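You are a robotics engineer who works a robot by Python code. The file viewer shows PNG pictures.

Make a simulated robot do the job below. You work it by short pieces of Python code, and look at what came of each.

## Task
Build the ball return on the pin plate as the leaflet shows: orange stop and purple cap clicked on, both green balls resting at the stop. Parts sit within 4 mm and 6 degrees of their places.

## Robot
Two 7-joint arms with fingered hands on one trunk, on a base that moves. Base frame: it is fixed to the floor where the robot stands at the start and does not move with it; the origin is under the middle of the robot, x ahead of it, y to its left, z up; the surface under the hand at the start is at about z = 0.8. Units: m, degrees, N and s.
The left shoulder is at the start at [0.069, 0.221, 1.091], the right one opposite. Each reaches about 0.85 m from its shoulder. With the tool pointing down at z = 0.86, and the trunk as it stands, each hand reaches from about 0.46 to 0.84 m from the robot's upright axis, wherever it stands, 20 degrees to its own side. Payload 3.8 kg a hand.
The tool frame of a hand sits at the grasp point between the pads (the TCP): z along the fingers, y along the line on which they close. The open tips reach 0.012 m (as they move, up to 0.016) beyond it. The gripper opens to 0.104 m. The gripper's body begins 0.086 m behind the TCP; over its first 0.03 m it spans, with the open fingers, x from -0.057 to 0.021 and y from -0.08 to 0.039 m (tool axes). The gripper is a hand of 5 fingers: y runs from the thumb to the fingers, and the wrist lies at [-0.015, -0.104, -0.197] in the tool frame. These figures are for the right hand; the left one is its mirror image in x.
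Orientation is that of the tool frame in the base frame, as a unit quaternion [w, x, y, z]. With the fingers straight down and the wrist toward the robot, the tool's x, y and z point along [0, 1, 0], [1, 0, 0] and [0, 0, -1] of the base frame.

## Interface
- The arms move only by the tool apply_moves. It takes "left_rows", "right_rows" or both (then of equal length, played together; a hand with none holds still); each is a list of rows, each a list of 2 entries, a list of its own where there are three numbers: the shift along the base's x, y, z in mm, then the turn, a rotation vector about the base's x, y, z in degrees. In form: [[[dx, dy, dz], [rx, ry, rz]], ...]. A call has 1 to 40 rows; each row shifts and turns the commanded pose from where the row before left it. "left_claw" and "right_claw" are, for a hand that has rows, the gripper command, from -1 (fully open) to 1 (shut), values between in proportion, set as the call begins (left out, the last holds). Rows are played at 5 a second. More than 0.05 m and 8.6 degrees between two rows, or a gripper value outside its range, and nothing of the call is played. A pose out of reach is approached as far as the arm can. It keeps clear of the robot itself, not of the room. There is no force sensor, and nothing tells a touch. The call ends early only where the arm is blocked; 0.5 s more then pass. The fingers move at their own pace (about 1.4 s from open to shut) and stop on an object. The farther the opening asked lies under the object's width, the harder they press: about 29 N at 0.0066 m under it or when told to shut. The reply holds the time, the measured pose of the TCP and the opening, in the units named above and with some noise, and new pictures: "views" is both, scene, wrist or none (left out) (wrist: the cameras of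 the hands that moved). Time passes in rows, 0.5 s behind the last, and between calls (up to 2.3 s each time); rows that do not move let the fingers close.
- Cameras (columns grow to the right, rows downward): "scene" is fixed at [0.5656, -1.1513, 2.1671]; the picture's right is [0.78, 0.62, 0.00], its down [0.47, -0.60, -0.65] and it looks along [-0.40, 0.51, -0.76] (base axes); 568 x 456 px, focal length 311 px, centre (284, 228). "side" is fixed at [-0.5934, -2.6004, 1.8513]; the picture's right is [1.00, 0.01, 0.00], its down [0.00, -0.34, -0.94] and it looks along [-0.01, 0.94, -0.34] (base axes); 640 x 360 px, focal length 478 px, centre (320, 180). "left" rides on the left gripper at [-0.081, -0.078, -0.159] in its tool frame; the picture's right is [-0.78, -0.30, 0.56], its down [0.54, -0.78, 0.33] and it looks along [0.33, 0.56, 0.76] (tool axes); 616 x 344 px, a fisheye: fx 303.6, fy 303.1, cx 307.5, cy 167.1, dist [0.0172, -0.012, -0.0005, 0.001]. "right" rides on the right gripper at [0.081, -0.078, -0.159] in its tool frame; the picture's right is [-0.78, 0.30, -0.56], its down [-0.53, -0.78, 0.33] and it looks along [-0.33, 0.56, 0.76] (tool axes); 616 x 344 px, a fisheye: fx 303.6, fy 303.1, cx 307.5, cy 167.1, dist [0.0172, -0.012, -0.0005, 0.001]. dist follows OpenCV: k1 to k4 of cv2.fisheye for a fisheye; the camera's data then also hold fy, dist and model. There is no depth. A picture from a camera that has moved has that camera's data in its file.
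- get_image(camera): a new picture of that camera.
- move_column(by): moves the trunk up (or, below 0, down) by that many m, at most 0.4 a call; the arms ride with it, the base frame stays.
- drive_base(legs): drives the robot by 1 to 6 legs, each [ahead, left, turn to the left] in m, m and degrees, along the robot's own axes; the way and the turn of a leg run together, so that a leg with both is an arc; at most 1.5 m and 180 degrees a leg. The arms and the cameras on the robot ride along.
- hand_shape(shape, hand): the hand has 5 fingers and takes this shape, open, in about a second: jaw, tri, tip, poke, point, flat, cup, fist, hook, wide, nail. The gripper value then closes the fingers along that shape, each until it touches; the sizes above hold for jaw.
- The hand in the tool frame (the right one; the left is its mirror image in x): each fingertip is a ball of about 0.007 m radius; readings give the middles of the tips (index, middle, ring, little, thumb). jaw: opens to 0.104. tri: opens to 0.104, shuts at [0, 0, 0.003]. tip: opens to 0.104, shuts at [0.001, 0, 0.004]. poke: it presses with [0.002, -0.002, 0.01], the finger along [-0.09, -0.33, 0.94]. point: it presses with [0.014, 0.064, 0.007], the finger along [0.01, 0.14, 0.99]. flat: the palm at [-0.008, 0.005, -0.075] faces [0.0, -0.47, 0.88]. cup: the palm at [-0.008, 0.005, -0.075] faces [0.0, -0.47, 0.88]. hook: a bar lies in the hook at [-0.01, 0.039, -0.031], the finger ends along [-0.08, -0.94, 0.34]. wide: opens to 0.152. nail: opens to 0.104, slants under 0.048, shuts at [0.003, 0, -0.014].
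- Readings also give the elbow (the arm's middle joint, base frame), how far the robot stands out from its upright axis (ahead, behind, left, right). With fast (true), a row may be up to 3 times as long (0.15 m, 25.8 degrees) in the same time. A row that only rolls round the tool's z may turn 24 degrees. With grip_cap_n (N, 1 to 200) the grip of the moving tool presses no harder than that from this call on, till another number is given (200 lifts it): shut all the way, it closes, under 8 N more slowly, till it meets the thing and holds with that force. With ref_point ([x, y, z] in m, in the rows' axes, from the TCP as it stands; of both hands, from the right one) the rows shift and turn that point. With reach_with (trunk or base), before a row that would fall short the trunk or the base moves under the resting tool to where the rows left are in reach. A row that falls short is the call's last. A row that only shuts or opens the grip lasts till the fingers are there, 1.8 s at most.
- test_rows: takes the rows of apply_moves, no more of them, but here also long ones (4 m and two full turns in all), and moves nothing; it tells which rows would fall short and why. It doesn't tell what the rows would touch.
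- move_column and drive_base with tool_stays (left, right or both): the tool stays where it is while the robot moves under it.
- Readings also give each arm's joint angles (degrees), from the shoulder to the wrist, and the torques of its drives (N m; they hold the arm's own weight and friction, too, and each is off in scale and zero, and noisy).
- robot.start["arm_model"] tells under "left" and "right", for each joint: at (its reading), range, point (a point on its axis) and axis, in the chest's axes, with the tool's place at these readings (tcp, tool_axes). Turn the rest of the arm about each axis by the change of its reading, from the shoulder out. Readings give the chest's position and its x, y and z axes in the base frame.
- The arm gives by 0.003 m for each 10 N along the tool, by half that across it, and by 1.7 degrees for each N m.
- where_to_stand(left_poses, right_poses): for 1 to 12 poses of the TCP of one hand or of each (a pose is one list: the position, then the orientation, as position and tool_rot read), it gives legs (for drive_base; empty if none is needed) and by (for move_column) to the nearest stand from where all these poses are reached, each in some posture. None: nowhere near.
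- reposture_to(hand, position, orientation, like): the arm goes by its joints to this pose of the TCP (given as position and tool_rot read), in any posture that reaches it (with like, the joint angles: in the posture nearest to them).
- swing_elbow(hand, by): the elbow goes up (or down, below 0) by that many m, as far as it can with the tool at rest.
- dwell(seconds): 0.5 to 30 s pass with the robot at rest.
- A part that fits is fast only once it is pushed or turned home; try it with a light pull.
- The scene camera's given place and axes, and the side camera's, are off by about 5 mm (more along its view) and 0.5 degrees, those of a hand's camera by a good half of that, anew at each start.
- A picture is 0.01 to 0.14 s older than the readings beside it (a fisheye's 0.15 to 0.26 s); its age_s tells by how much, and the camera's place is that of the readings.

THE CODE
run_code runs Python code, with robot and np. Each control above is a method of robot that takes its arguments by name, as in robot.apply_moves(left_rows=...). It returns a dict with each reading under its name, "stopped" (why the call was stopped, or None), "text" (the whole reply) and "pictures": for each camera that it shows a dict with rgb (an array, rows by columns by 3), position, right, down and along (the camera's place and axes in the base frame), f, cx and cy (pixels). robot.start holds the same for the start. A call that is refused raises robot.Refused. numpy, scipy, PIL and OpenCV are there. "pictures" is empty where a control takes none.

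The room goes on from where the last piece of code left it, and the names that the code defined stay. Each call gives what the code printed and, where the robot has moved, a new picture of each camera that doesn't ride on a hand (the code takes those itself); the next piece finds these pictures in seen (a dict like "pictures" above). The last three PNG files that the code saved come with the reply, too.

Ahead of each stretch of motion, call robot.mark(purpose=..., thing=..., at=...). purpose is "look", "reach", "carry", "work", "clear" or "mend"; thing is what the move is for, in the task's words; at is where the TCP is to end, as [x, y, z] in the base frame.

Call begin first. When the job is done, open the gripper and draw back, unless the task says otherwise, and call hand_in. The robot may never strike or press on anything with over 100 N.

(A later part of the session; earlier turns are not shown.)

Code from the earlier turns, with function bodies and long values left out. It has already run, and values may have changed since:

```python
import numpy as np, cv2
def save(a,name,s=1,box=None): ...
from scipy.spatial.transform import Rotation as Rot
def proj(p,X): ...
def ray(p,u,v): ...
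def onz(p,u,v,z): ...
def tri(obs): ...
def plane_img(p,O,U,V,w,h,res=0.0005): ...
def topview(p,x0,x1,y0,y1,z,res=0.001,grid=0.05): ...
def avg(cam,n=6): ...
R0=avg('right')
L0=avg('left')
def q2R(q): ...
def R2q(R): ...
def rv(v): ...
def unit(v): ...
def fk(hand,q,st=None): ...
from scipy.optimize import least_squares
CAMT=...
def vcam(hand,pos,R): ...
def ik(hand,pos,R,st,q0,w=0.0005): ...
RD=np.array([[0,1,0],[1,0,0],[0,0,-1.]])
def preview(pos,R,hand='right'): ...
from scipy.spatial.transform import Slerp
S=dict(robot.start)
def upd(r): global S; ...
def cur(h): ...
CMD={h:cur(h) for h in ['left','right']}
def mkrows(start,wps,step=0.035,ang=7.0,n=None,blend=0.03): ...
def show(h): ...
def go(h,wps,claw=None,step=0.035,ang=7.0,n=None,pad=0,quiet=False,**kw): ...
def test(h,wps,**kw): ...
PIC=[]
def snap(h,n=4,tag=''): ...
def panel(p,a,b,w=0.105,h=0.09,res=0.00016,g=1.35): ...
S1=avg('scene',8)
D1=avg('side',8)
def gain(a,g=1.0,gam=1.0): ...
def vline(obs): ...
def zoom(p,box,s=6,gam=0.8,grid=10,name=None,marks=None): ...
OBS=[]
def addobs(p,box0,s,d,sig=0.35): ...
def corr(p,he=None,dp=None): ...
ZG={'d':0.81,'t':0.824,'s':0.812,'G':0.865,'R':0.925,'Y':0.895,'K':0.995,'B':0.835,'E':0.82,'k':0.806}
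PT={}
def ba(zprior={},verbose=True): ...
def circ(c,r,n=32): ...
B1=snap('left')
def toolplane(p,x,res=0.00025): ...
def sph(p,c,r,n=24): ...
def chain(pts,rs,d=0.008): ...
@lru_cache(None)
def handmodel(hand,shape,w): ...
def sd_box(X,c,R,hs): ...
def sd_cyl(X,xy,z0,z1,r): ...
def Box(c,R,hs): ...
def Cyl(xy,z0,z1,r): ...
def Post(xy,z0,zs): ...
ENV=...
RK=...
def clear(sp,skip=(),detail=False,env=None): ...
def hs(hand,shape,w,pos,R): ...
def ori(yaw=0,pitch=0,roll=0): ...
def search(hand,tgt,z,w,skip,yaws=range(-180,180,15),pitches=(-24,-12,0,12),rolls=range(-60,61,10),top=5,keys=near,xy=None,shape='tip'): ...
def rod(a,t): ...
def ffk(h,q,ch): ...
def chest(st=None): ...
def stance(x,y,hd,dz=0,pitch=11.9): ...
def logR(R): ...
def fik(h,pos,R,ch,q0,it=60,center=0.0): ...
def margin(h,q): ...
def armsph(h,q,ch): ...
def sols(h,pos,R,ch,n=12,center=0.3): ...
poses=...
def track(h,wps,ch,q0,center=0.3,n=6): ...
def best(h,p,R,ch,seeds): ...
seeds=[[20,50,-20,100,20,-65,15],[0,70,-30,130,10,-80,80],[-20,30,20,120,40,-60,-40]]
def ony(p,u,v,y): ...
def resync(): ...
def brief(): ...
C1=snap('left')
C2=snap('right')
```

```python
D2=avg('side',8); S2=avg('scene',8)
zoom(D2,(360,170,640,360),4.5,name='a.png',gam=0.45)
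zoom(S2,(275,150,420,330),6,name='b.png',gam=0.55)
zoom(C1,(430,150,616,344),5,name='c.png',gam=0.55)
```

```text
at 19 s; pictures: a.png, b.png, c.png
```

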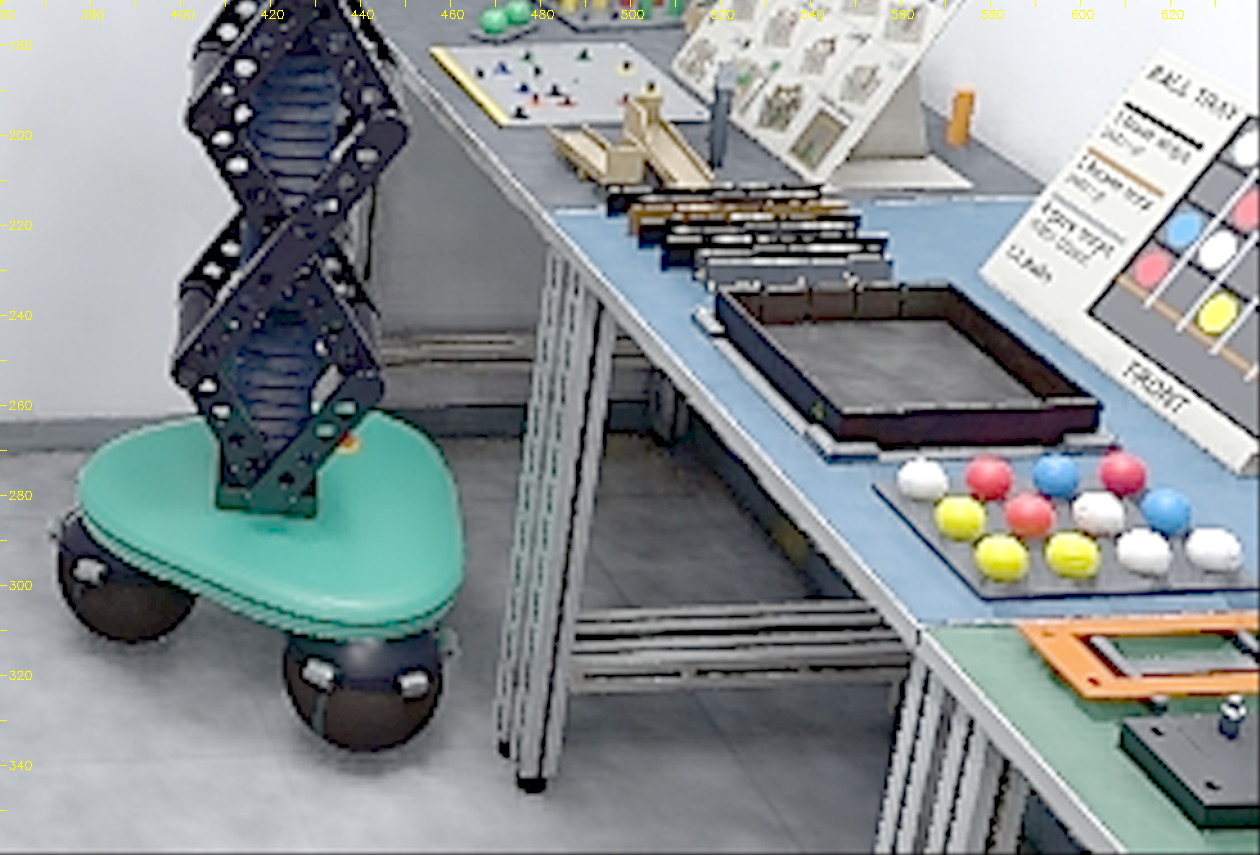

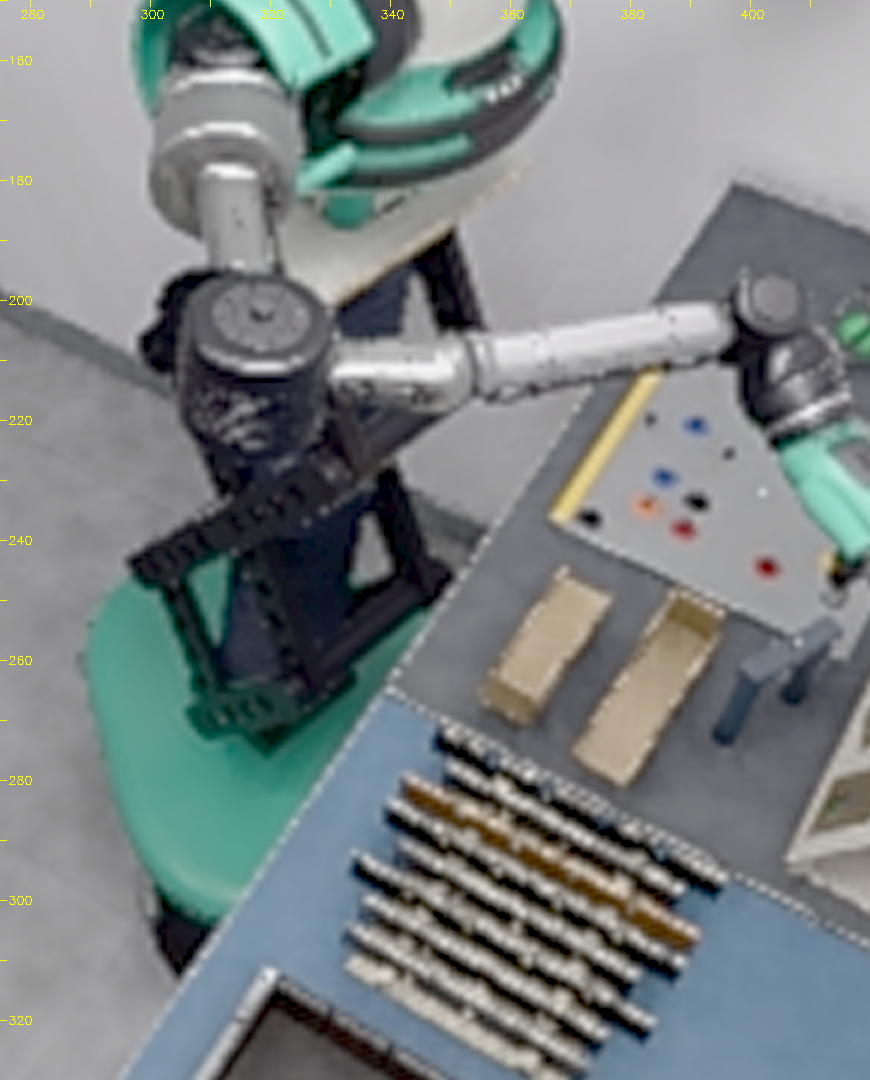

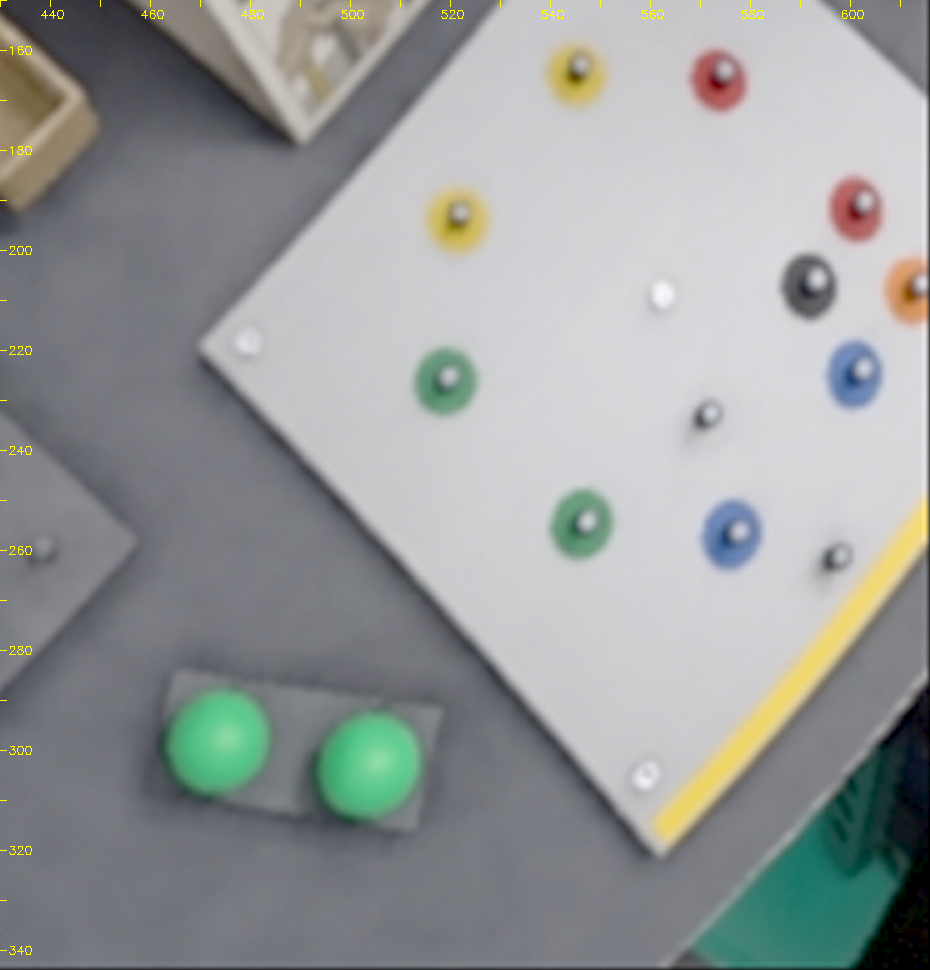

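```python
def wts(h,poses):
    r=robot.where_to_stand(**{h+'_poses':[list(map(float,p))+R2q(R).tolist() for p,R in poses]})
    if r['legs'] is None: return None
    x,y,hd=S['robot x, y, heading']
    for a,l,t in r['legs']:
        T=np.radians(t); H=np.radians(hd)
        if abs(T)>1e-6: dx=(a*np.sin(T)-l*(1-np.cos(T)))/T; dy=(a*(1-np.cos(T))+l*np.sin(T))/T
        else: dx,dy=a,l
        x+=dx*np.cos(H)-dy*np.sin(H); y+=dx*np.sin(H)+dy*np.cos(H); hd+=t
    return r['legs'],r['by'],np.round([x,y,hd],3)
for h in ['left','right']:
    for y in (0.4,0.15,-0.1):
        for x in (0.75,0.82,0.88,0.94):
            print(h,x,y,wts(h,[([x,y,0.9],RD)]))
```

```text
left 0.75 0.4 ([[0.0, 0.075, 0.0], [0.0, 0.0, -15.0]], -0.2, array([  0.023,   0.085, -25.3  ]))
left 0.82 0.4 ([[0.0, 0.15, 0.0], [0.0, 0.0, -60.0]], -0.2, array([  0.036,   0.158, -70.3  ]))
left 0.88 0.4 ([[0.0, 0.15, 0.0], [0.0, 0.0, -60.0]], -0.2, array([  0.036,   0.158, -70.3  ]))
left 0.94 0.4 None
left 0.75 0.15 ([[0.0, 0.0, -15.0]], -0.2, array([  0.009,   0.011, -25.3  ]))
left 0.82 0.15 ([[0.0, 0.075, 0.0], [0.0, 0.0, -30.0]], -0.2, array([  0.023,   0.085, -40.3  ]))
left 0.88 0.15 ([[0.0, 0.15, 0.0], [0.0, 0.0, -60.0]], -0.2, array([  0.036,   0.158, -70.3  ]))
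left 0.94 0.15 ([[0.0, 0.15, 0.0], [0.0, 0.0, -60.0]], -0.2, array([  0.036,   0.158, -70.3  ]))
left 0.75 -0.1 ([[0.0, 0.0, -30.0]], -0.2, array([  0.009,   0.011, -40.3  ]))
left 0.82 -0.1 ([[0.0, 0.0, -60.0]], -0.2, array([  0.009,   0.011, -70.3  ]))
left 0.88 -0.1 ([[0.0, 0.0, -60.0]], -0.3, array([  0.009,   0.011, -70.3  ]))
left 0.94 -0.1 None
right 0.75 0.4 ([[0.0, 0.075, 0.0], [0.0, 0.0, 90.0]], -0.2, array([ 0.023,  0.085, 79.7  ]))
right 0.82 0.4 ([[0.0, 0.15, 0.0], [0.0, 0.0, 90.0]], -0.2, array([ 0.036,  0.158, 79.7  ]))
right 0.88 0.4 ([[0.0, 0.15, 0.0], [0.0, 0.0, 90.0]], -0.2, array([ 0.036,  0.158, 79.7  ]))
right 0.94 0.4 None
right 0.75 0.15 ([[0.0, 0.15, 0.0], [0.0, 0.0, 30.0]], -0.2, array([ 0.036,  0.158, 19.7  ]))
right 0.82 0.15 ([[0.0, 0.075, 0.0], [0.0, 0.0, 60.0]], -0.2, array([ 0.023,  0.085, 49.7  ]))
right 0.88 0.15 ([[0.0, 0.15, 0.0], [0.0, 0.0, 90.0]], -0.2, array([ 0.036,  0.158, 79.7  ]))
right 0.94 0.15 ([[0.0, 0.15, 0.0], [0.0, 0.0, 90.0]], -0.2, array([ 0.036,  0.158, 79.7  ]))
right 0.75 -0.1 ([[0.0, 0.0, 30.0]], -0.3, array([ 0.009,  0.011, 19.7  ]))
right 0.82 -0.1 ([[0.0, 0.0, 60.0]], -0.2, array([ 0.009,  0.011, 49.7  ]))
right 0.88 -0.1 ([[0.0, 0.0, 60.0]], -0.2, array([ 0.009,  0.011, 49.7  ]))
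right 0.94 -0.1 None
at 22 s; pictures: scene, side
```

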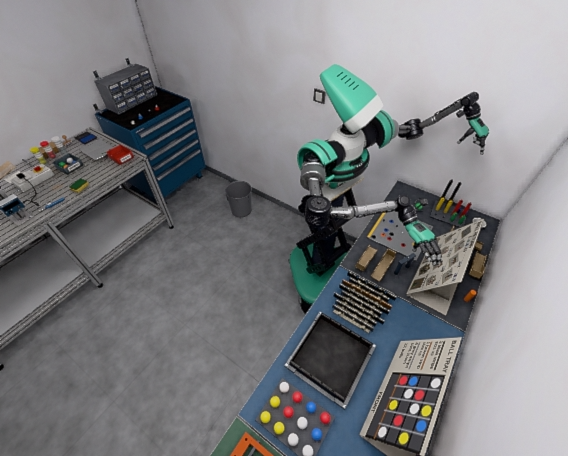

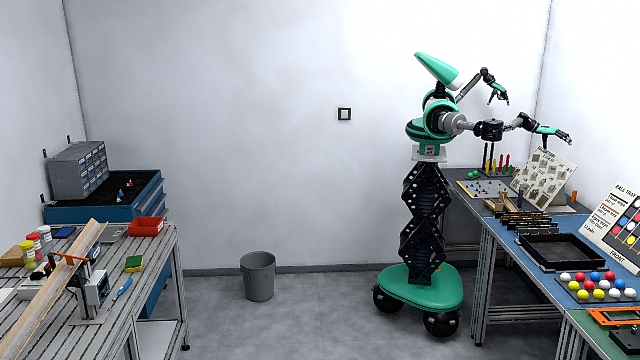

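```python
from scipy.ndimage import map_coordinates, gaussian_filter1d
def samp(p,uv):
    if 'flt' not in p: p['flt']=p['rgb'].astype(np.float32)
    return np.stack([map_coordinates(p['flt'][...,k],[uv[...,1],uv[...,0]],order=1,mode='constant',cval=np.nan) for k in range(3)],-1)
DCOL={'g':(40,125,70),'y':(200,165,20),'r':(170,40,35),'b':(40,85,160),'k':(40,38,38),'o':(215,110,30)}
def fitdisc(c,name,xy=None,z=None,r=0.0135,rng=0.005):
    z=ZG['d'] if z is None else z; xy=np.array(PT[name] if xy is None else xy,float); a=np.linspace(0,2*np.pi,48,endpoint=False); e=np.c_[np.cos(a),np.sin(a)]
    for it in range(3):
        rr=r+np.linspace(-rng,rng,41)
        X=np.concatenate([xy+e[:,None,:]*rr[None,:,None],np.full((48,41,1),z)],-1); I=samp(c,proj(c,X))
        I=np.nan_to_num(I,nan=0); inn=I[:,2:9].mean(1); out=I[:,-8:].mean(1)
        col=np.array(DCOL[name[0]],float)
        ok=(out.min(1)>70)&(out.max(1)-out.min(1)<0.22*out.max(1))&(np.linalg.norm(inn-out,axis=1)>45)
        ok&=((inn@unit(col))/np.maximum(np.linalg.norm(inn,axis=1),1)>0.95)
        if name[0]=='k': ok&=inn.mean(1)<0.55*out.mean(1)
        if ok.sum()<16: return None
        d=out-inn; t=((I-inn[:,None])*d[:,None]).sum(-1)/np.maximum((d*d).sum(-1),1)[:,None]
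        ed=rr[-1]-np.clip(t,0,1).mean(1)*2*rng
        Pp=(xy+e*ed[:,None])[ok]
        s=least_squares(lambda x:(np.linalg.norm(Pp-x[:2]/1000,axis=1)*1000-x[2]),np.r_[xy*1000,r*1000],loss='cauchy',f_scale=0.3)
        xy=s.x[:2]/1000; rng=0.004
    inl=np.abs(s.fun)<0.5
    if inl.sum()<22 or abs(s.x[2]-13.5)>1.0: return None
    return xy,s.x[2],inl.sum()
DISCS=['gF','gN','yL','yR','rF','rN','kI','bL','bR','o','kO']
PT['o']=PT['bR']+(PT['bR']-PT['bL'])/0.0804*0.044
PT['kO']=onz(S2,275+591/6,150+517/6,0.808)[:2]
def autodiscs(p,skip=(),sig=0.15,verbose=True):
    global OBS
    c=corr(p); out={}
    for n in DISCS:
        if n in skip: continue
        uv=proj(c,[*PT[n],ZG['d']])
        if not(2<uv[0]<614 and 2<uv[1]<342): continue
        f=fitdisc(c,n)
        if f is None: continue
        u,v=proj(c,[*f[0],ZG['d']]); OBS=[o for o in OBS if not(o[0] is p and o[1]=='d_'+n)]+[(p,'d_'+n,u,v,sig if f[2]>36 else 2*sig)]
        out[n]=(np.round((f[0]-PT[n])*1000,1).tolist(),round(f[2],1),int(f[2]))[:2]+(int(f[2]),)
    if verbose: print({k:(v[0],float(v[1])) for k,v in out.items()})
    return out
def autodiscs(p,skip=(),sig=0.15,verbose=True):
    global OBS
    c=corr(p); out={}
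    for n in DISCS:
        if n in skip: continue
        uv=proj(c,[*PT[n],ZG['d']])
        if not(2<uv[0]<614 and 2<uv[1]<342): continue
        f=fitdisc(c,n)
        if f is None: continue
        xy,rad,cnt=f
        u,v=proj(c,[*xy,ZG['d']]); OBS=[o for o in OBS if not(o[0] is p and o[1]=='d_'+n)]+[(p,'d_'+n,u,v,sig if cnt>36 else 2*sig)]
        out[n]=(np.round((xy-PT[n])*1000,1).tolist(),round(float(rad),1),int(cnt))
    if verbose: print(out)
    return out
for p in [R0,L0,B1,PIC[-4],C1]: autodiscs(p)
s=ba(zprior={'d':(0.808,5)})
for k in DISCS: print(k,PT[k].round(4))
print(np.linalg.norm(PT['gF']-PT['gN']),np.linalg.norm(PT['yL']-PT['yR']),np.linalg.norm(PT['rF']-PT['rN']),np.linalg.norm(PT['bL']-PT['bR']))
for p in [R0,L0,B1,PIC[-4],C1]: print(p['dp'].round(2))
zoom(corr(C1),(310,130,470,320),6,name='c.png',gam=0.7)
zoom(corr(C1),(370,60,500,200),7,name='b.png',gam=0.7)
```

```text
{'gF': ([-0.2, 0.3], 13.5, 48), 'gN': ([0.1, 0.4], 13.5, 48), 'yL': ([0.1, 0.2], 13.4, 48), 'yR': ([-0.1, 0.2], 13.4, 48), 'rF': ([-0.1, 0.1], 13.3, 48), 'rN': ([-0.1, 0.3], 13.4, 48), 'kI': ([-0.2, 0.1], 13.3, 48), 'bL': ([-0.2, 0.3], 13.5, 48), 'bR': ([-0.3, 0.2], 13.4, 39)}
{'gF': ([-0.0, 0.3], 13.4, 45), 'gN': ([-0.1, 0.2], 13.3, 48), 'yL': ([0.3, 0.2], 13.3, 41), 'yR': ([0.3, 0.0], 13.3, 41), 'rF': ([0.4, -0.2], 13.2, 25)}
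{'gF': ([0.1, 0.0], 13.4, 45), 'gN': ([0.0, -0.1], 13.3, 48), 'yL': ([0.5, -0.1], 13.3, 41), 'yR': ([0.4, -0.1], 13.3, 39), 'rF': ([0.5, -0.5], 13.2, 25)}
{'gF': ([0.0, -0.2], 13.4, 48), 'gN': ([0.2, -0.1], 13.3, 48), 'yL': ([0.1, -0.1], 13.4, 44), 'yR': ([0.1, -0.1], 13.4, 41), 'rF': ([0.2, -0.4], 13.2, 37), 'rN': ([0.2, -0.4], 13.2, 30), 'kI': ([0.1, -0.6], 13.2, 45), 'bL': ([-0.3, -0.3], 13.3, 48), 'bR': ([-0.2, -0.4], 13.2, 43)}
{'gF': ([-0.0, -0.0], 13.3, 48), 'gN': ([0.2, -0.1], 13.3, 48), 'yL': ([0.3, -0.1], 13.4, 48), 'yR': ([0.3, 0.0], 13.4, 42), 'rF': ([0.5, -0.4], 13.2, 37), 'rN': ([0.5, -0.5], 13.2, 35), 'kI': ([0.1, -0.5], 13.2, 48), 'bL': ([-0.2, -0.3], 13.3, 48), 'bR': ([0.0, -0.4], 13.3, 48), 'o': ([0.1, 0.7], 13.3, 30)}
rms 0.32 HE L [ 2.04  0.3   2.01 -0.13 -0.07  0.15] R [ 0.57 -1.06 -2.93 -0.11  0.04 -0.1 ] sd [2.41 2.03 2.3  0.18 0.16 0.19 2.03 2.11 2.49 0.22 0.22 0.21]
{'B': (np.float64(0.838), np.float64(4.0)), 'E': (np.float64(0.8193), np.float64(3.5)), 'G': (np.float64(0.869), np.float64(3.1)), 'K': (np.float64(0.995), np.float64(30.0)), 'R': (np.float64(0.9279), np.float64(2.9)), 'Y': (np.float64(0.895), np.float64(30.0)), 'd': (np.float64(0.8083), np.float64(2.9)), 'k': (np.float64(0.8075), np.float64(3.5)), 's': (np.float64(0.8111), np.float64(3.0)), 't': (np.float64(0.8205), np.float64(2.9))}
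gF [0.4274 0.2433]
gN [0.3469 0.2374]
yL [0.4711 0.196 ]
yR [0.4769 0.1159]
rF [0.4296 0.0722]
rN [0.3493 0.0662]
kI [0.3446 0.1042]
bL [0.2997 0.1936]
bR [0.3056 0.1135]
o [0.3088 0.0708]
kO [0.278  0.0195]
0.0807075894002083 0.08034390488455903 0.08054586493980176 0.08031370232783995
[ 0.03 -0.06 -0.1  -0.02  0.01 -0.02]
[ 0.08 -0.03  0.06 -0.02 -0.   -0.01]
[ 0.07 -0.04  0.08  0.01  0.    0.01]
[-0.05  0.05 -0.04 -0.02 -0.02 -0.01]
[ 0.    0.04 -0.02 -0.    0.01  0.03]
at 22 s; pictures: c.png, b.png
```

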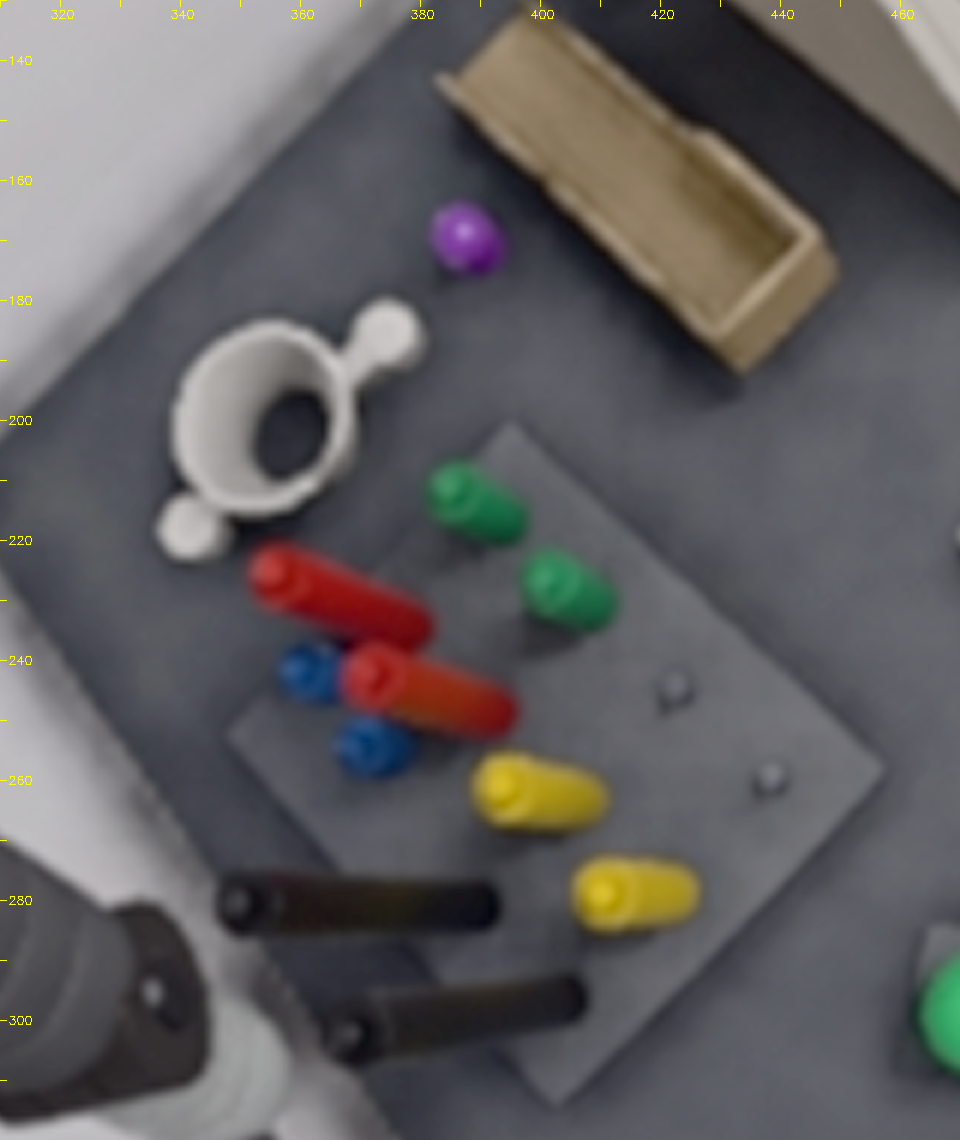

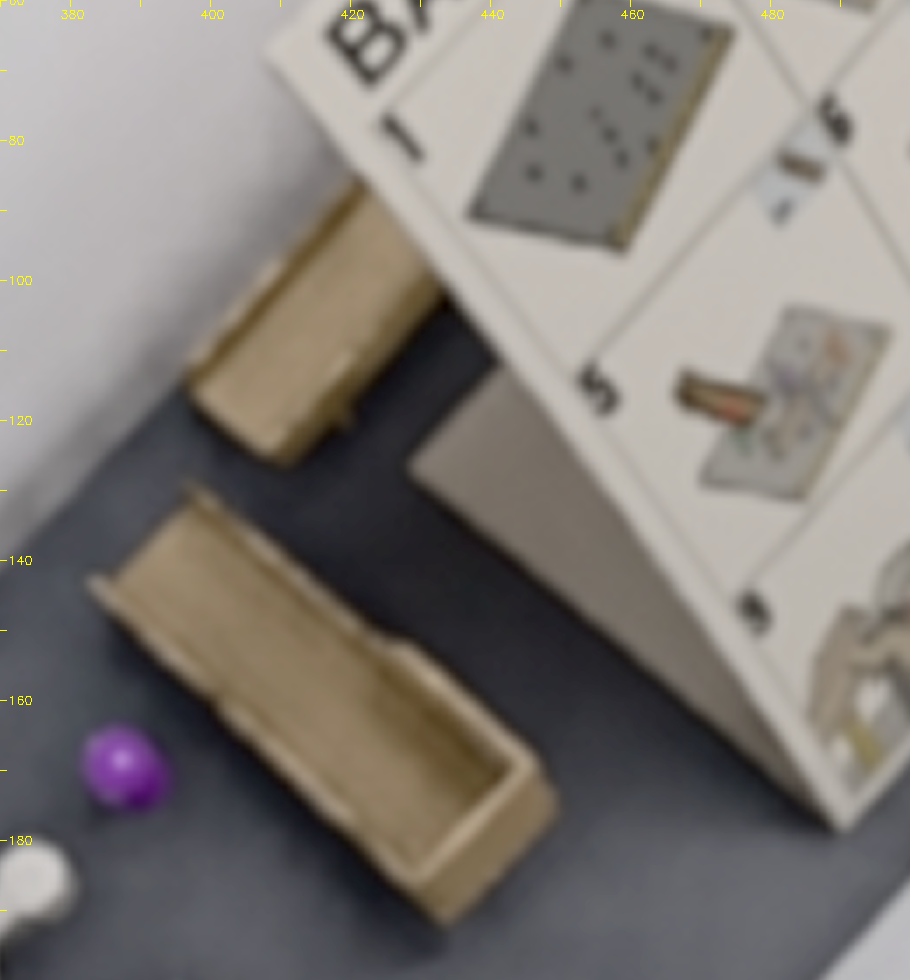

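```python
def claw(w): return float(np.clip(1-2*w/0.104,-1,1))
def tcp_for(c,R,dz=0.004): return np.asarray(c,float)-R@[0,0,dz]
def pathclear(h,wps,shape,w,skip=(),n=8,start=None,extra=None):
    p,R=start or CMD[h]; worst={}
    for wp in wps:
        sl=Slerp([0,1],Rot.from_matrix([R,wp[1]]))
        for t in np.arange(1,n+1)/n:
            pp=p+(np.array(wp[0])-p)*t; RR=sl(t).as_matrix(); sp=hs(h,shape,w,pp,RR)
            if extra is not None: sp=np.vstack([sp,np.c_[extra[:,:3]@RR.T+pp,extra[:,3]]])
            for k,v in clear(sp,skip,detail=4).items(): worst[k]=min(worst.get(k,1e9),float(v))
        p,R=np.array(wp[0]),wp[1]
    return dict(sorted(worst.items(),key=lambda kv:kv[1])[:5])
def armclear(h): return {k:float(v) for k,v in clear(armsph(h,S[h+'_joint angles'],chest()),detail=3).items()}
Rg=ori(-33,0,17); cg=np.array([*PT['g1G'],0.8505]); pg=tcp_for(cg,Rg)
wps=[(pg+[0,0,0.10],Rg),(pg,Rg)]
print(pathclear('left',wps,'tip',0.034,skip=['g1']))
for q,ok in track('left',wps,chest(),S['left_joint angles']): print(q.round(),ok,clear(armsph('left',q,chest()),detail=3))
test('left',wps)
robot.mark(purpose='reach',thing='green post',at=pg.tolist())
go('left',wps[0],claw=claw(0.034),step=0.04,grip_cap_n=12)
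print(armclear('left'),S['left_fingertips'])
E1=snap('left'); autodiscs(E1)
c=corr(E1)
zoom(c,(150,20,616,344),2.6,name='a.png',gam=0.7,marks=[sph(c,E1['tcp']+E1['R']@t,0.007) for t in E1['tips'][[0,4]]]+[circ([*PT[k],0.858],0.01) for k in('g1G','g2G')])
save(toolplane(E1,-0.002),'b.png')
```

```text
{'g2': 17.9, 'r1': 21.8, 'y2': 25.2, 'r2': 31.4, 'k2': 75.4}
[  3.  47.  10.  88.  53. -58. -38.] True {'wallL': np.float64(69.9), 'k1': np.float64(121.5), 'k2': np.float64(130.7)}
[  5.  41.   3.  74.  54. -46. -47.] True {'k1': np.float64(32.1), 'k2': np.float64(53.2), 'wallL': np.float64(93.6)}
14 every row is in reach
left fingertips at the last pose, as now bent (base frame): [[0.625, 0.39, 0.853], [0.569, 0.419, 0.902], [0.574, 0.432, 0.915], [0.577, 0.44, 0.924], [0.526, 0.455, 0.853]]
left t 27.1 pos [0.577  0.4194 0.954 ] err mm [ 1.1 -3.3 -0.3] rot err [ 0.  -0.1 -0.1] w 0.0342 q [3.3, 46.1, 9.8, 88.5, 52.3, -58.7, -38.1] elbow [0.1366, 0.4313, 1.1202] tq [8.74, 11.16, 7.05, 6.76, 0.25, 0.91, 0.09] stopped None
{'wallL': 72.7, 'k1': 122.6, 'k2': 131.8} [[0.0, 0.0235, 0.0033], [0.0088, -0.0042, -0.0469], [0.0251, -0.0066, -0.0556], [0.0358, -0.0084, -0.0626], [0.0, -0.0243, 0.0038]]
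{'yL': ([-1.6, -1.6], 13.2, 41)}
at 27 s; pictures: scene, side, a.png, b.png
```

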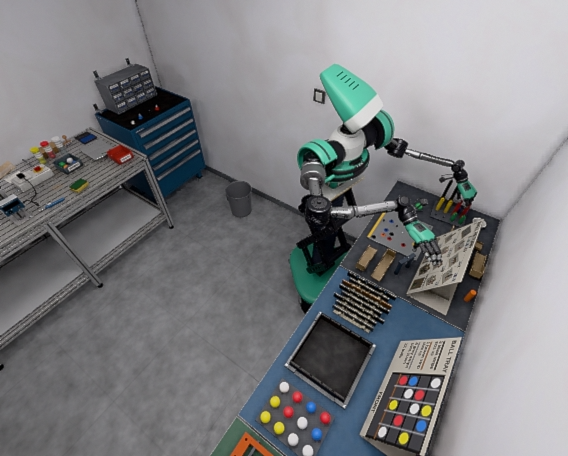

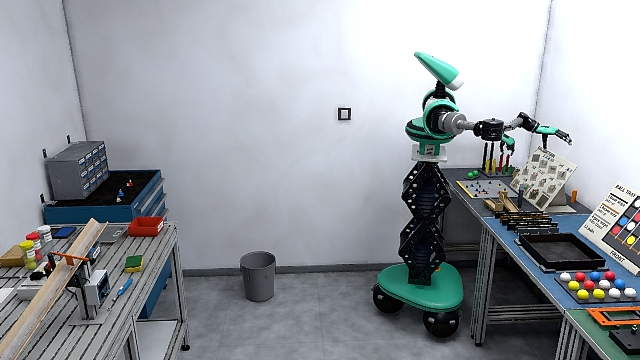

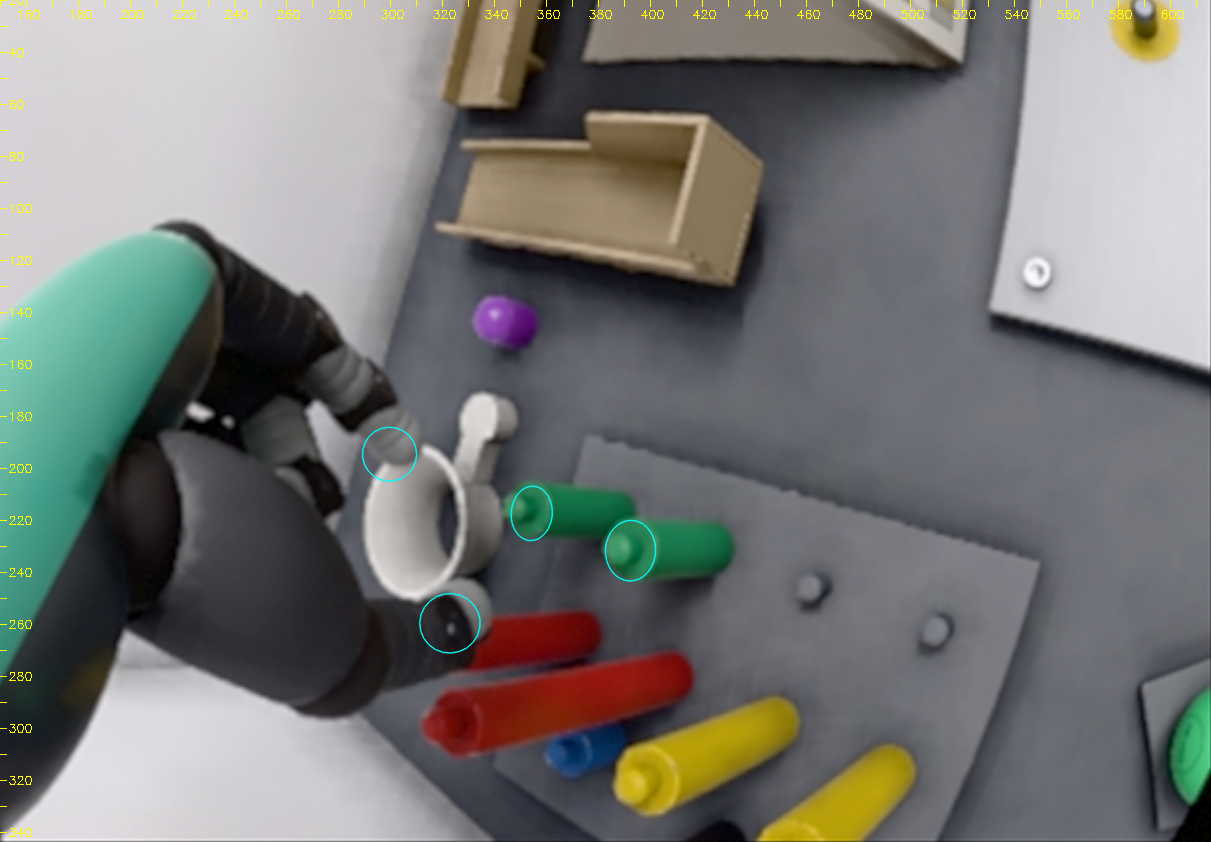

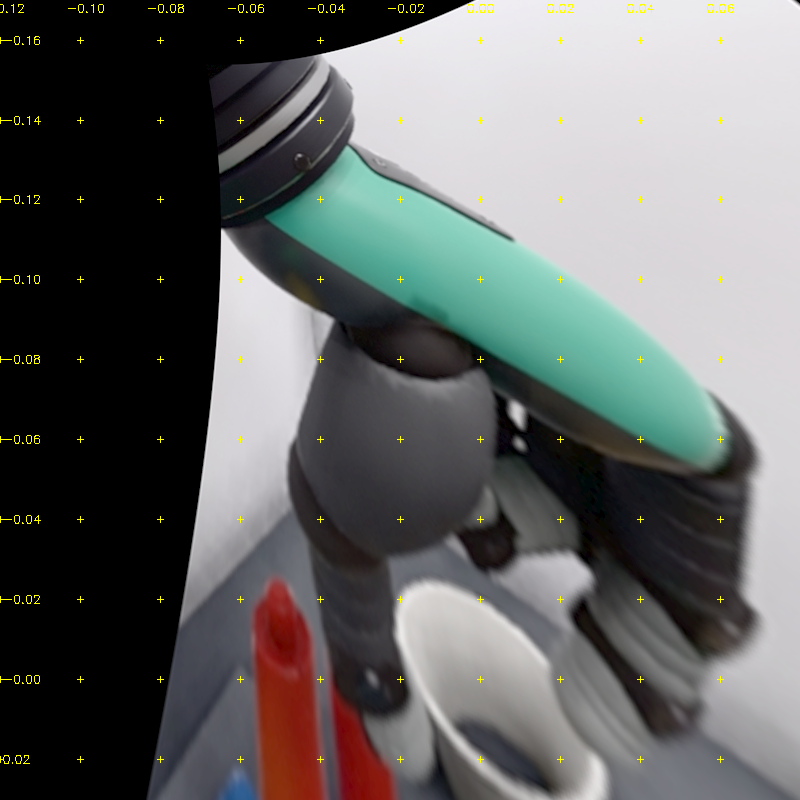

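```python
r=robot.get_image(camera='left'); print([k for k in r.keys()]); print(r['text'][:700])
for i in range(4):
    r=robot.get_image(camera='left'); print(r.get('t'),r.get('left_position'),r['pictures']['left']['position'],r['pictures']['left']['along'])
```

```text
['stopped', 'text', 'taken', 'pictures']
taken
None None [0.4445 0.3576 1.0801] [ 0.7641  0.1496 -0.6275]
None None [0.4445 0.3576 1.0801] [ 0.7641  0.1496 -0.6275]
None None [0.4445 0.3576 1.0801] [ 0.7641  0.1496 -0.6275]
None None [0.4445 0.3576 1.0801] [ 0.7641  0.1496 -0.6275]
at 27 s; pictures: none, as the robot has not moved
```

```python
for p in [L0,R0]+PIC:
    R=p['R']; print(p['hand'],p['t'],(R.T@(p['position']-p['tcp'])).round(4),[np.round(R.T@p[k],4) for k in ['right','down','along']])
print(E1['position'],CMD['left'][0]+CMD['left'][1]@CAMT['left'][0])
```

```text
left 0 [-0.0792 -0.0794 -0.159 ] [array([-0.7763, -0.2961,  0.5565]), array([ 0.5345, -0.7773,  0.3319]), array([0.3343, 0.5551, 0.7617])]
right 0 [ 0.0798 -0.0785 -0.1592] [array([-0.7741,  0.2983, -0.5584]), array([-0.5382, -0.7745,  0.3324]), array([-0.3332,  0.5579,  0.7601])]
right 1.9 [ 0.0818 -0.0788 -0.1586] [array([-0.7758,  0.2952, -0.5576]), array([-0.5353, -0.7758,  0.334 ]), array([-0.334 ,  0.5577,  0.7599])]
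right 3.9 [ 0.0798 -0.0786 -0.1595] [array([-0.7774,  0.2952, -0.5554]), array([-0.5328, -0.7785,  0.3319]), array([-0.3345,  0.5539,  0.7624])]
left 4.8 [-0.0792 -0.0793 -0.1589] [array([-0.7763, -0.2961,  0.5565]), array([ 0.5344, -0.7774,  0.3317]), array([0.3345, 0.5549, 0.7617])]
left 8.6 [-0.0816 -0.0789 -0.1583] [array([-0.7755, -0.2949,  0.5582]), array([ 0.5344, -0.7774,  0.3316]), array([0.3361, 0.5556, 0.7605])]
right 8.6 [ 0.0801 -0.0788 -0.1608] [array([-0.7774,  0.295 , -0.5555]), array([-0.5337, -0.7767,  0.3346]), array([-0.3327,  0.5566,  0.7613])]
left 13.9 [-0.0817 -0.0783 -0.158 ] [array([-0.7753, -0.2955,  0.5583]), array([ 0.5355, -0.7762,  0.3328]), array([0.335 , 0.5569, 0.7601])]
right 13.9 [ 0.0802 -0.0786 -0.1583] [array([-0.7765,  0.2955, -0.5566]), array([-0.5339, -0.7777,  0.332 ]), array([-0.3347,  0.555 ,  0.7615])]
left 27.1 [-0.0815 -0.077  -0.1571] [array([-0.7753, -0.2964,  0.5578]), array([ 0.5362, -0.7756,  0.333 ]), array([0.3339, 0.5573, 0.7602])]
[0.4445 0.3576 1.0801] [0.44295414 0.36122902 1.08269557]
at 27 s; pictures: none, as the robot has not moved
```

```python
A_=np.array([[-0.7760,0.2957,-0.5572],[-0.5346,-0.7768,0.3327],[-0.3343,0.5560,0.7610]]); U_,_,V_=np.linalg.svd(A_); A_=U_@V_
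CAMT['right']=(np.array([0.0807,-0.0784,-0.1589]),A_)
CAMT['left']=(np.array([-0.0807,-0.0784,-0.1589]),A_*np.array([[1,-1,-1],[-1,1,1],[-1,1,1]]))
def toolpose(p):
    t,A=CAMT[p['hand']]; R=Rot.from_matrix(np.array([p['right'],p['down'],p['along']]).T@A).as_matrix(); return p['position']-R@t,R
for p in [L0,R0]+PIC: p['tcp'],p['R']=toolpose(p)
def snap(h,n=4,tag=''):
    p=avg(h,n); p['hand']=h; p['tcp'],p['R']=toolpose(p); p['tag']=tag; p['t']=S['t']; p['tips']=np.array(S[h+'_fingertips']); p['base']=S['robot x, y, heading']; PIC.append(p); return p
def campose(h):
    p=robot.get_image(camera=h)['pictures'][h]; p['hand']=h; return toolpose(p)
def postsil(c,b,ax,L,r,ends=(True,True),n=14,rng=(0.08,0.92)):
    """silhouette points and outward 3D directions of a cylinder: base b, axis ax, length L"""
    d=b+ax*L/2-c['position']; dp=d-(d@ax)*ax; D=np.linalg.norm(dp); e=dp/D; s=np.cross(ax,e); ca=min(r/D,0.99); sa=np.sqrt(1-ca*ca)
    X=[];N=[]
    for sg in (1,-1):
        nrm=-e*ca+sg*s*sa
        for t in np.linspace(*rng,n): X.append(b+ax*L*t+r*nrm); N.append(sg*s)
    up=1 if (c['position']-b)@ax>0 else -1; up2=1 if (c['position']-b)@ax>L else -1
    for a in np.radians(np.linspace(-60,60,9)):
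        if ends[0]: nrm=-up*e*np.cos(a)+s*np.sin(a); X.append(b+r*nrm); N.append(nrm)
        if ends[1] and abs(a)>0.6: nrm=up2*e*np.cos(a)+s*np.sin(a); X.append(b+ax*L+r*nrm); N.append(nrm)
    return np.array(X),np.array(N)
PCOL={'g':(15,110,55),'y':(185,150,10),'r':(150,18,15),'b':(12,55,130),'k':(20,18,18),'o':(200,90,15),'p':(110,25,140),'w':(135,108,65)}
def colmatch(I,col,th=0.975):
    nI=np.maximum(np.linalg.norm(I,axis=-1),1)
    if col=='k': return I.max(-1)<48
    return ((I@unit(PCOL[col]))/nI>th)&(nI>25)
def edges(c,X,N,col,W=4.0):
    uv=proj(c,X); n2=proj(c,X+N*0.0005)-uv; n2/=np.linalg.norm(n2,axis=1)[:,None]
    t=np.arange(-W-2.5,W+2.51,0.25); I=samp(c,uv[:,None]+n2[:,None]*t[None,:,None]); good=np.isfinite(I).all((1,2)); I=np.nan_to_num(I)
    k=8; inn=I[:,:-2*k]; out=I[:,2*k:]; sc=np.linalg.norm(I[:,k+3:-k+3]-I[:,k-3:-k-3],axis=-1)
    m=colmatch(inn,col)&~colmatch(out,col,0.93); sc=sc*m*np.exp(-0.5*(t[k:-k]/(W*1.2))**2)
    j=sc.argmax(1); ok=good&(sc.max(1)>10); E=np.zeros(len(X))
    for i in np.where(ok)[0]:
        seg=I[i,j[i]:j[i]+2*k+1]; d=seg[-1]-seg[0]; f=np.clip((seg-seg[0])@d/(d@d),0,1); E[i]=t[j[i]+2*k]-(f.sum()-0.5)*0.25
    return uv+n2*E[:,None],n2,ok
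def fitshape(cams,model,x0,sig,col,W=(4,2.5,1.5),prior=None,px=0.3):
    """model(c,x)->(X,N); x0 start, sig prior sigmas (0 = fixed)"""
    x=np.array(x0,float); sig=np.array(sig,float); fr=sig>0; x00=np.array(x0 if prior is None else prior,float)
    for w in W:
        M=[edges(c,*model(c,x),col,w) for c in cams]
        def f(y):
            xx=x.copy(); xx[fr]=y*sig[fr]; r=[]
            for c,(e,n2,ok) in zip(cams,M): r.append((((proj(c,model(c,xx)[0])-e)*n2).sum(1))[ok]/px)
            return np.r_[np.concatenate(r),(xx-x00)[fr]/sig[fr]]
        s=least_squares(f,x[fr]/sig[fr],loss='cauchy',f_scale=1.5,diff_step=None,x_scale=1.0); x[fr]=s.x*sig[fr]
    sd=np.zeros(len(x)); sd[fr]=np.sqrt(np.diag(np.linalg.pinv(s.jac.T@s.jac)))*sig[fr]
    n=len(s.fun)-fr.sum()
    return x,sd,(int(n),int((np.abs(s.fun[:n])<2).sum()),round(float(np.median(np.abs(s.fun[:n]))*px),2) if n else None),M
def vpost(c,x): # x,y,z0,L,r,tx,ty
    return postsil(c,np.array(x[:3]),unit([x[5],x[6],1]),x[3],x[4])
addobs(E1,(150,20),2.6,{'s_FL':(1037,272),'d_cFL':(990,311),'k_c1':(1040,563),'k_c2':(587,436),'E_e2':(808,589),'E_e1':(934,631)},0.5)
addobs(C1,(310,130),6,{'k_c1':(886,766),'k_c2':(512,422),'k_c3':(557,1105),'k_c4':(227,736),'E_e2':(674,688),'E_e1':(769,775)},0.5)
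OBS=[o for o in OBS if o[1][0] not in 'GRYKB']
s=ba(zprior={'d':(0.808,5)})
cams=[corr(p) for p in (L0,R0,C1,PIC[3],E1)]
for k in ['g1','g2','r1','r2','y1','y2','k1','k2','b1','b2']:
    xy,zs=RK[k]; x,sd,info,M=fitshape(cams,vpost,[*xy,0.807,zs-0.807,0.01,0,0],[0.005,0.005,0.003,0.005,0.001,0.01,0.01],k[0]); print(k,(x*1000).round(1),(sd*1000).round(1),info)
```

```text
rms 0.35 HE L [ 1.94  1.87  2.66 -0.15  0.05  0.14] R [-0.12 -0.23 -3.24 -0.15 -0.05 -0.11] sd [1.71 1.69 2.33 0.16 0.15 0.19 1.82 1.81 2.58 0.21 0.22 0.21]
{'E': (np.float64(0.8201), np.float64(2.9)), 'd': (np.float64(0.8088), np.float64(2.4)), 'k': (np.float64(0.8091), np.float64(2.8)), 's': (np.float64(0.8117), np.float64(2.5)), 't': (np.float64(0.821), np.float64(2.4))}
g1 [572.9 423.6 806.6  54.9   9.6  -0.5  -1.4] [0.2 0.1 0.5 0.7 0.1 6.  3.9] (200, 188, 0.2)
g2 [618.9 431.1 805.6  56.8   9.5  -3.1 -11.6] [0.3 0.2 0.5 0.8 0.1 7.2 4.4] (181, 162, 0.23)
r1 [565.3 475.7 806.9 114.6  10.1   0.2  -3.3] [0.3 0.2 0.6 0.8 0.1 3.5 3.1] (176, 159, 0.21)
r2 [610.3 481.8 807.6 115.3   9.5  -1.3   5. ] [0.3 0.3 0.6 0.9 0.1 3.9 3.2] (158, 154, 0.21)
y1 [473.7 461.2 807.6  84.9  10.1  -5.5  -3.8] [0.1 0.2 0.7 1.5 0.1 3.3 3.8] (148, 145, 0.13)
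y2 [519.3 468.  808.3  84.8  10.   -3.2  -3.5] [0.2 0.2 0.6 0.8 0.  3.7 3.7] (171, 160, 0.16)
k1 [464.2 511.7 809.6 188.4   9.2   2.6   3.6] [0.4 0.4 1.3 1.9 0.1 5.6 4.9] (44, 43, 0.1)
k2 [510.2 519.5 807.2 189.7   9.1   3.5   0.8] [0.5 0.5 1.5 2.4 0.2 5.4 4. ] (54, 48, 0.1)
b1 [577.8 516.1 805.7  27.4   9.3  12.4 -12.2] [ 0.3  0.3  0.5  0.9  0.1 16.9 14.1] (164, 123, 0.29)
b2 [607.5 513.9 817.1  23.1  10.2  63.5   3.6] [ 0.4  0.2  0.7  1.   0.1 24.6  9.8] (144, 117, 0.25)
at 27 s; pictures: none, as the robot has not moved
```

```python
def sync(h): CMD[h]=campose(h); return CMD[h]
def err(h,pos,R):
    p,r=campose(h); e=(p-pos)*1000; a=np.degrees(logR(r@R.T)); print('   actual-target mm',e.round(1),'deg',a.round(2)); return e,a
for k,xy in {'g1':(0.573,0.4236),'g2':(0.6187,0.4308),'r1':(0.5652,0.4756),'r2':(0.6104,0.4824),'y1':(0.4736,0.4611),'y2':(0.5192,0.468),'k1':(0.4648,0.512),'k2':(0.5104,0.5195),'b1':(0.5778,0.5161),'b2':(0.615,0.518)}.items():
    RK[k]=(np.array(xy),0.8075+{'g':0.055,'r':0.115,'y':0.085,'k':0.188,'b':0.025}[k[0]]); ENV[k]=Post(xy,0.806,RK[k][1])
cg=np.array([*RK['g1'][0],0.8535]); pg=tcp_for(cg,Rg)
sync('left')
print(pathclear('left',[(pg,Rg)],'tip',0.034,skip=['g1']))
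go('left',(pg,Rg),step=0.025)
err('left',pg,Rg); print(armclear('left'))
E2=snap('left'); c=corr(E2)
def tipsm(p,c,idx=(0,4)): return [sph(c,p['tcp']+p['R']@t,0.007) for t in p['tips'][list(idx)]]
zoom(c,(220,120,480,344),4.5,name='a.png',gam=0.7,marks=tipsm(E2,c)+[circ([*RK['g1'][0],z],0.01) for z in(0.8075,0.8625)])
x,sd,info,M=fitshape([c],vpost,[*RK['g1'][0],0.8075,0.055,0.01,0,0],[0.005,0.005,0,0.003,0.001,0,0],'g'); print((x*1000).round(1),(sd*1000).round(1),info)
print('post in tool',E2['R'].T@(np.array([x[0],x[1],0.8535])-E2['tcp']))
```

```text
{'g2': 16.5, 'r1': 20.0, 'y2': 23.4, 'r2': 29.2}
left t 29.0 pos [0.571  0.4251 0.8634] err mm [-1.4  2.5  6.1] rot err [-0.1 -0.2 -0.2] w 0.0342 q [3.4, 41.0, 5.8, 76.8, 53.1, -47.6, -46.7] elbow [0.1379, 0.4126, 1.0998] tq [8.32, 10.54, 6.12, 6.51, 0.23, 0.79, 0.12] stopped None
   actual-target mm [-2.1  2.3  4.4] deg [ 0.07  0.   -0.07]
{'k1': 28.7, 'k2': 50.4, 'wallL': 91.3}
[573.3 424.  807.5  57.3   9.6   0.    0. ] [0.2 0.1 0.  0.5 0.1 0.  0. ] (33, 29, 0.15)
post in tool [-0.00152597  0.00304963  0.00811109]
at 29 s; pictures: scene, side, a.png
```

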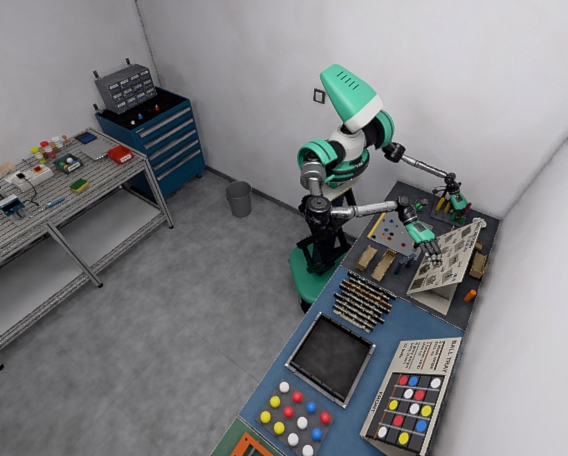

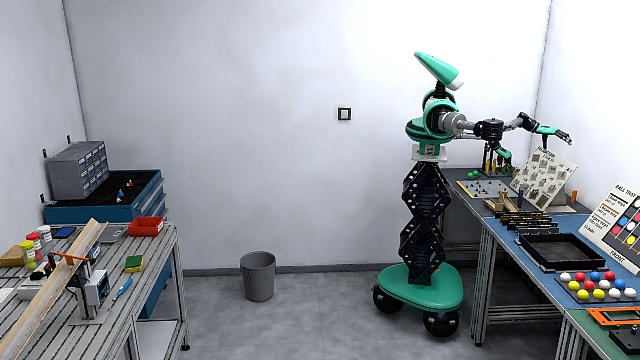

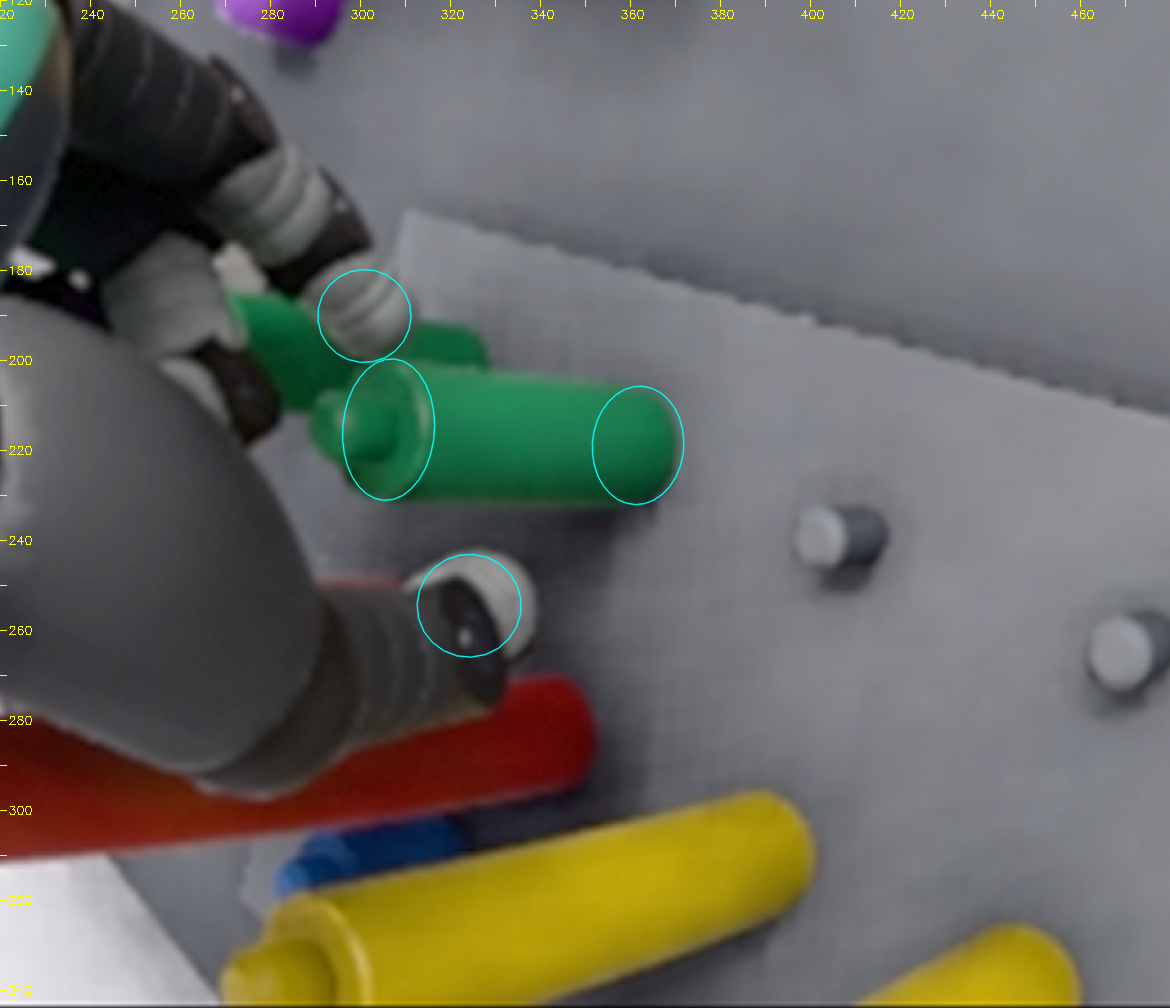

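```python
e,a=err('left',pg,Rg)
def nudge(h,d,rot=(0,0,0),n=1,pad=0,**kw):
    p,R=CMD[h]; return go(h,(p+np.array(d)/1000,rv(rot)@R),n=n,pad=pad,**kw)
nudge('left',-e,quiet=True)
err('left',pg,Rg); show('left')
```

```text
actual-target mm [-2.1  2.3  4.4] deg [ 0.07  0.   -0.07]
   actual-target mm [ 0.2  0.6 -0.4] deg [ 0.02 -0.01 -0.15]
left t 29.6 pos [0.573  0.4237 0.857 ] err mm [-1.5  3.3  4.1] rot err [-0.1 -0.2 -0.2] w 0.0342 q [4.0, 40.5, 5.3, 75.9, 52.9, -47.2, -47.1] elbow [0.1382, 0.4086, 1.0958] tq [8.84, 10.22, 6.66, 6.63, 0.23, 0.88, 0.17] stopped None
at 30 s; pictures: scene, side
```

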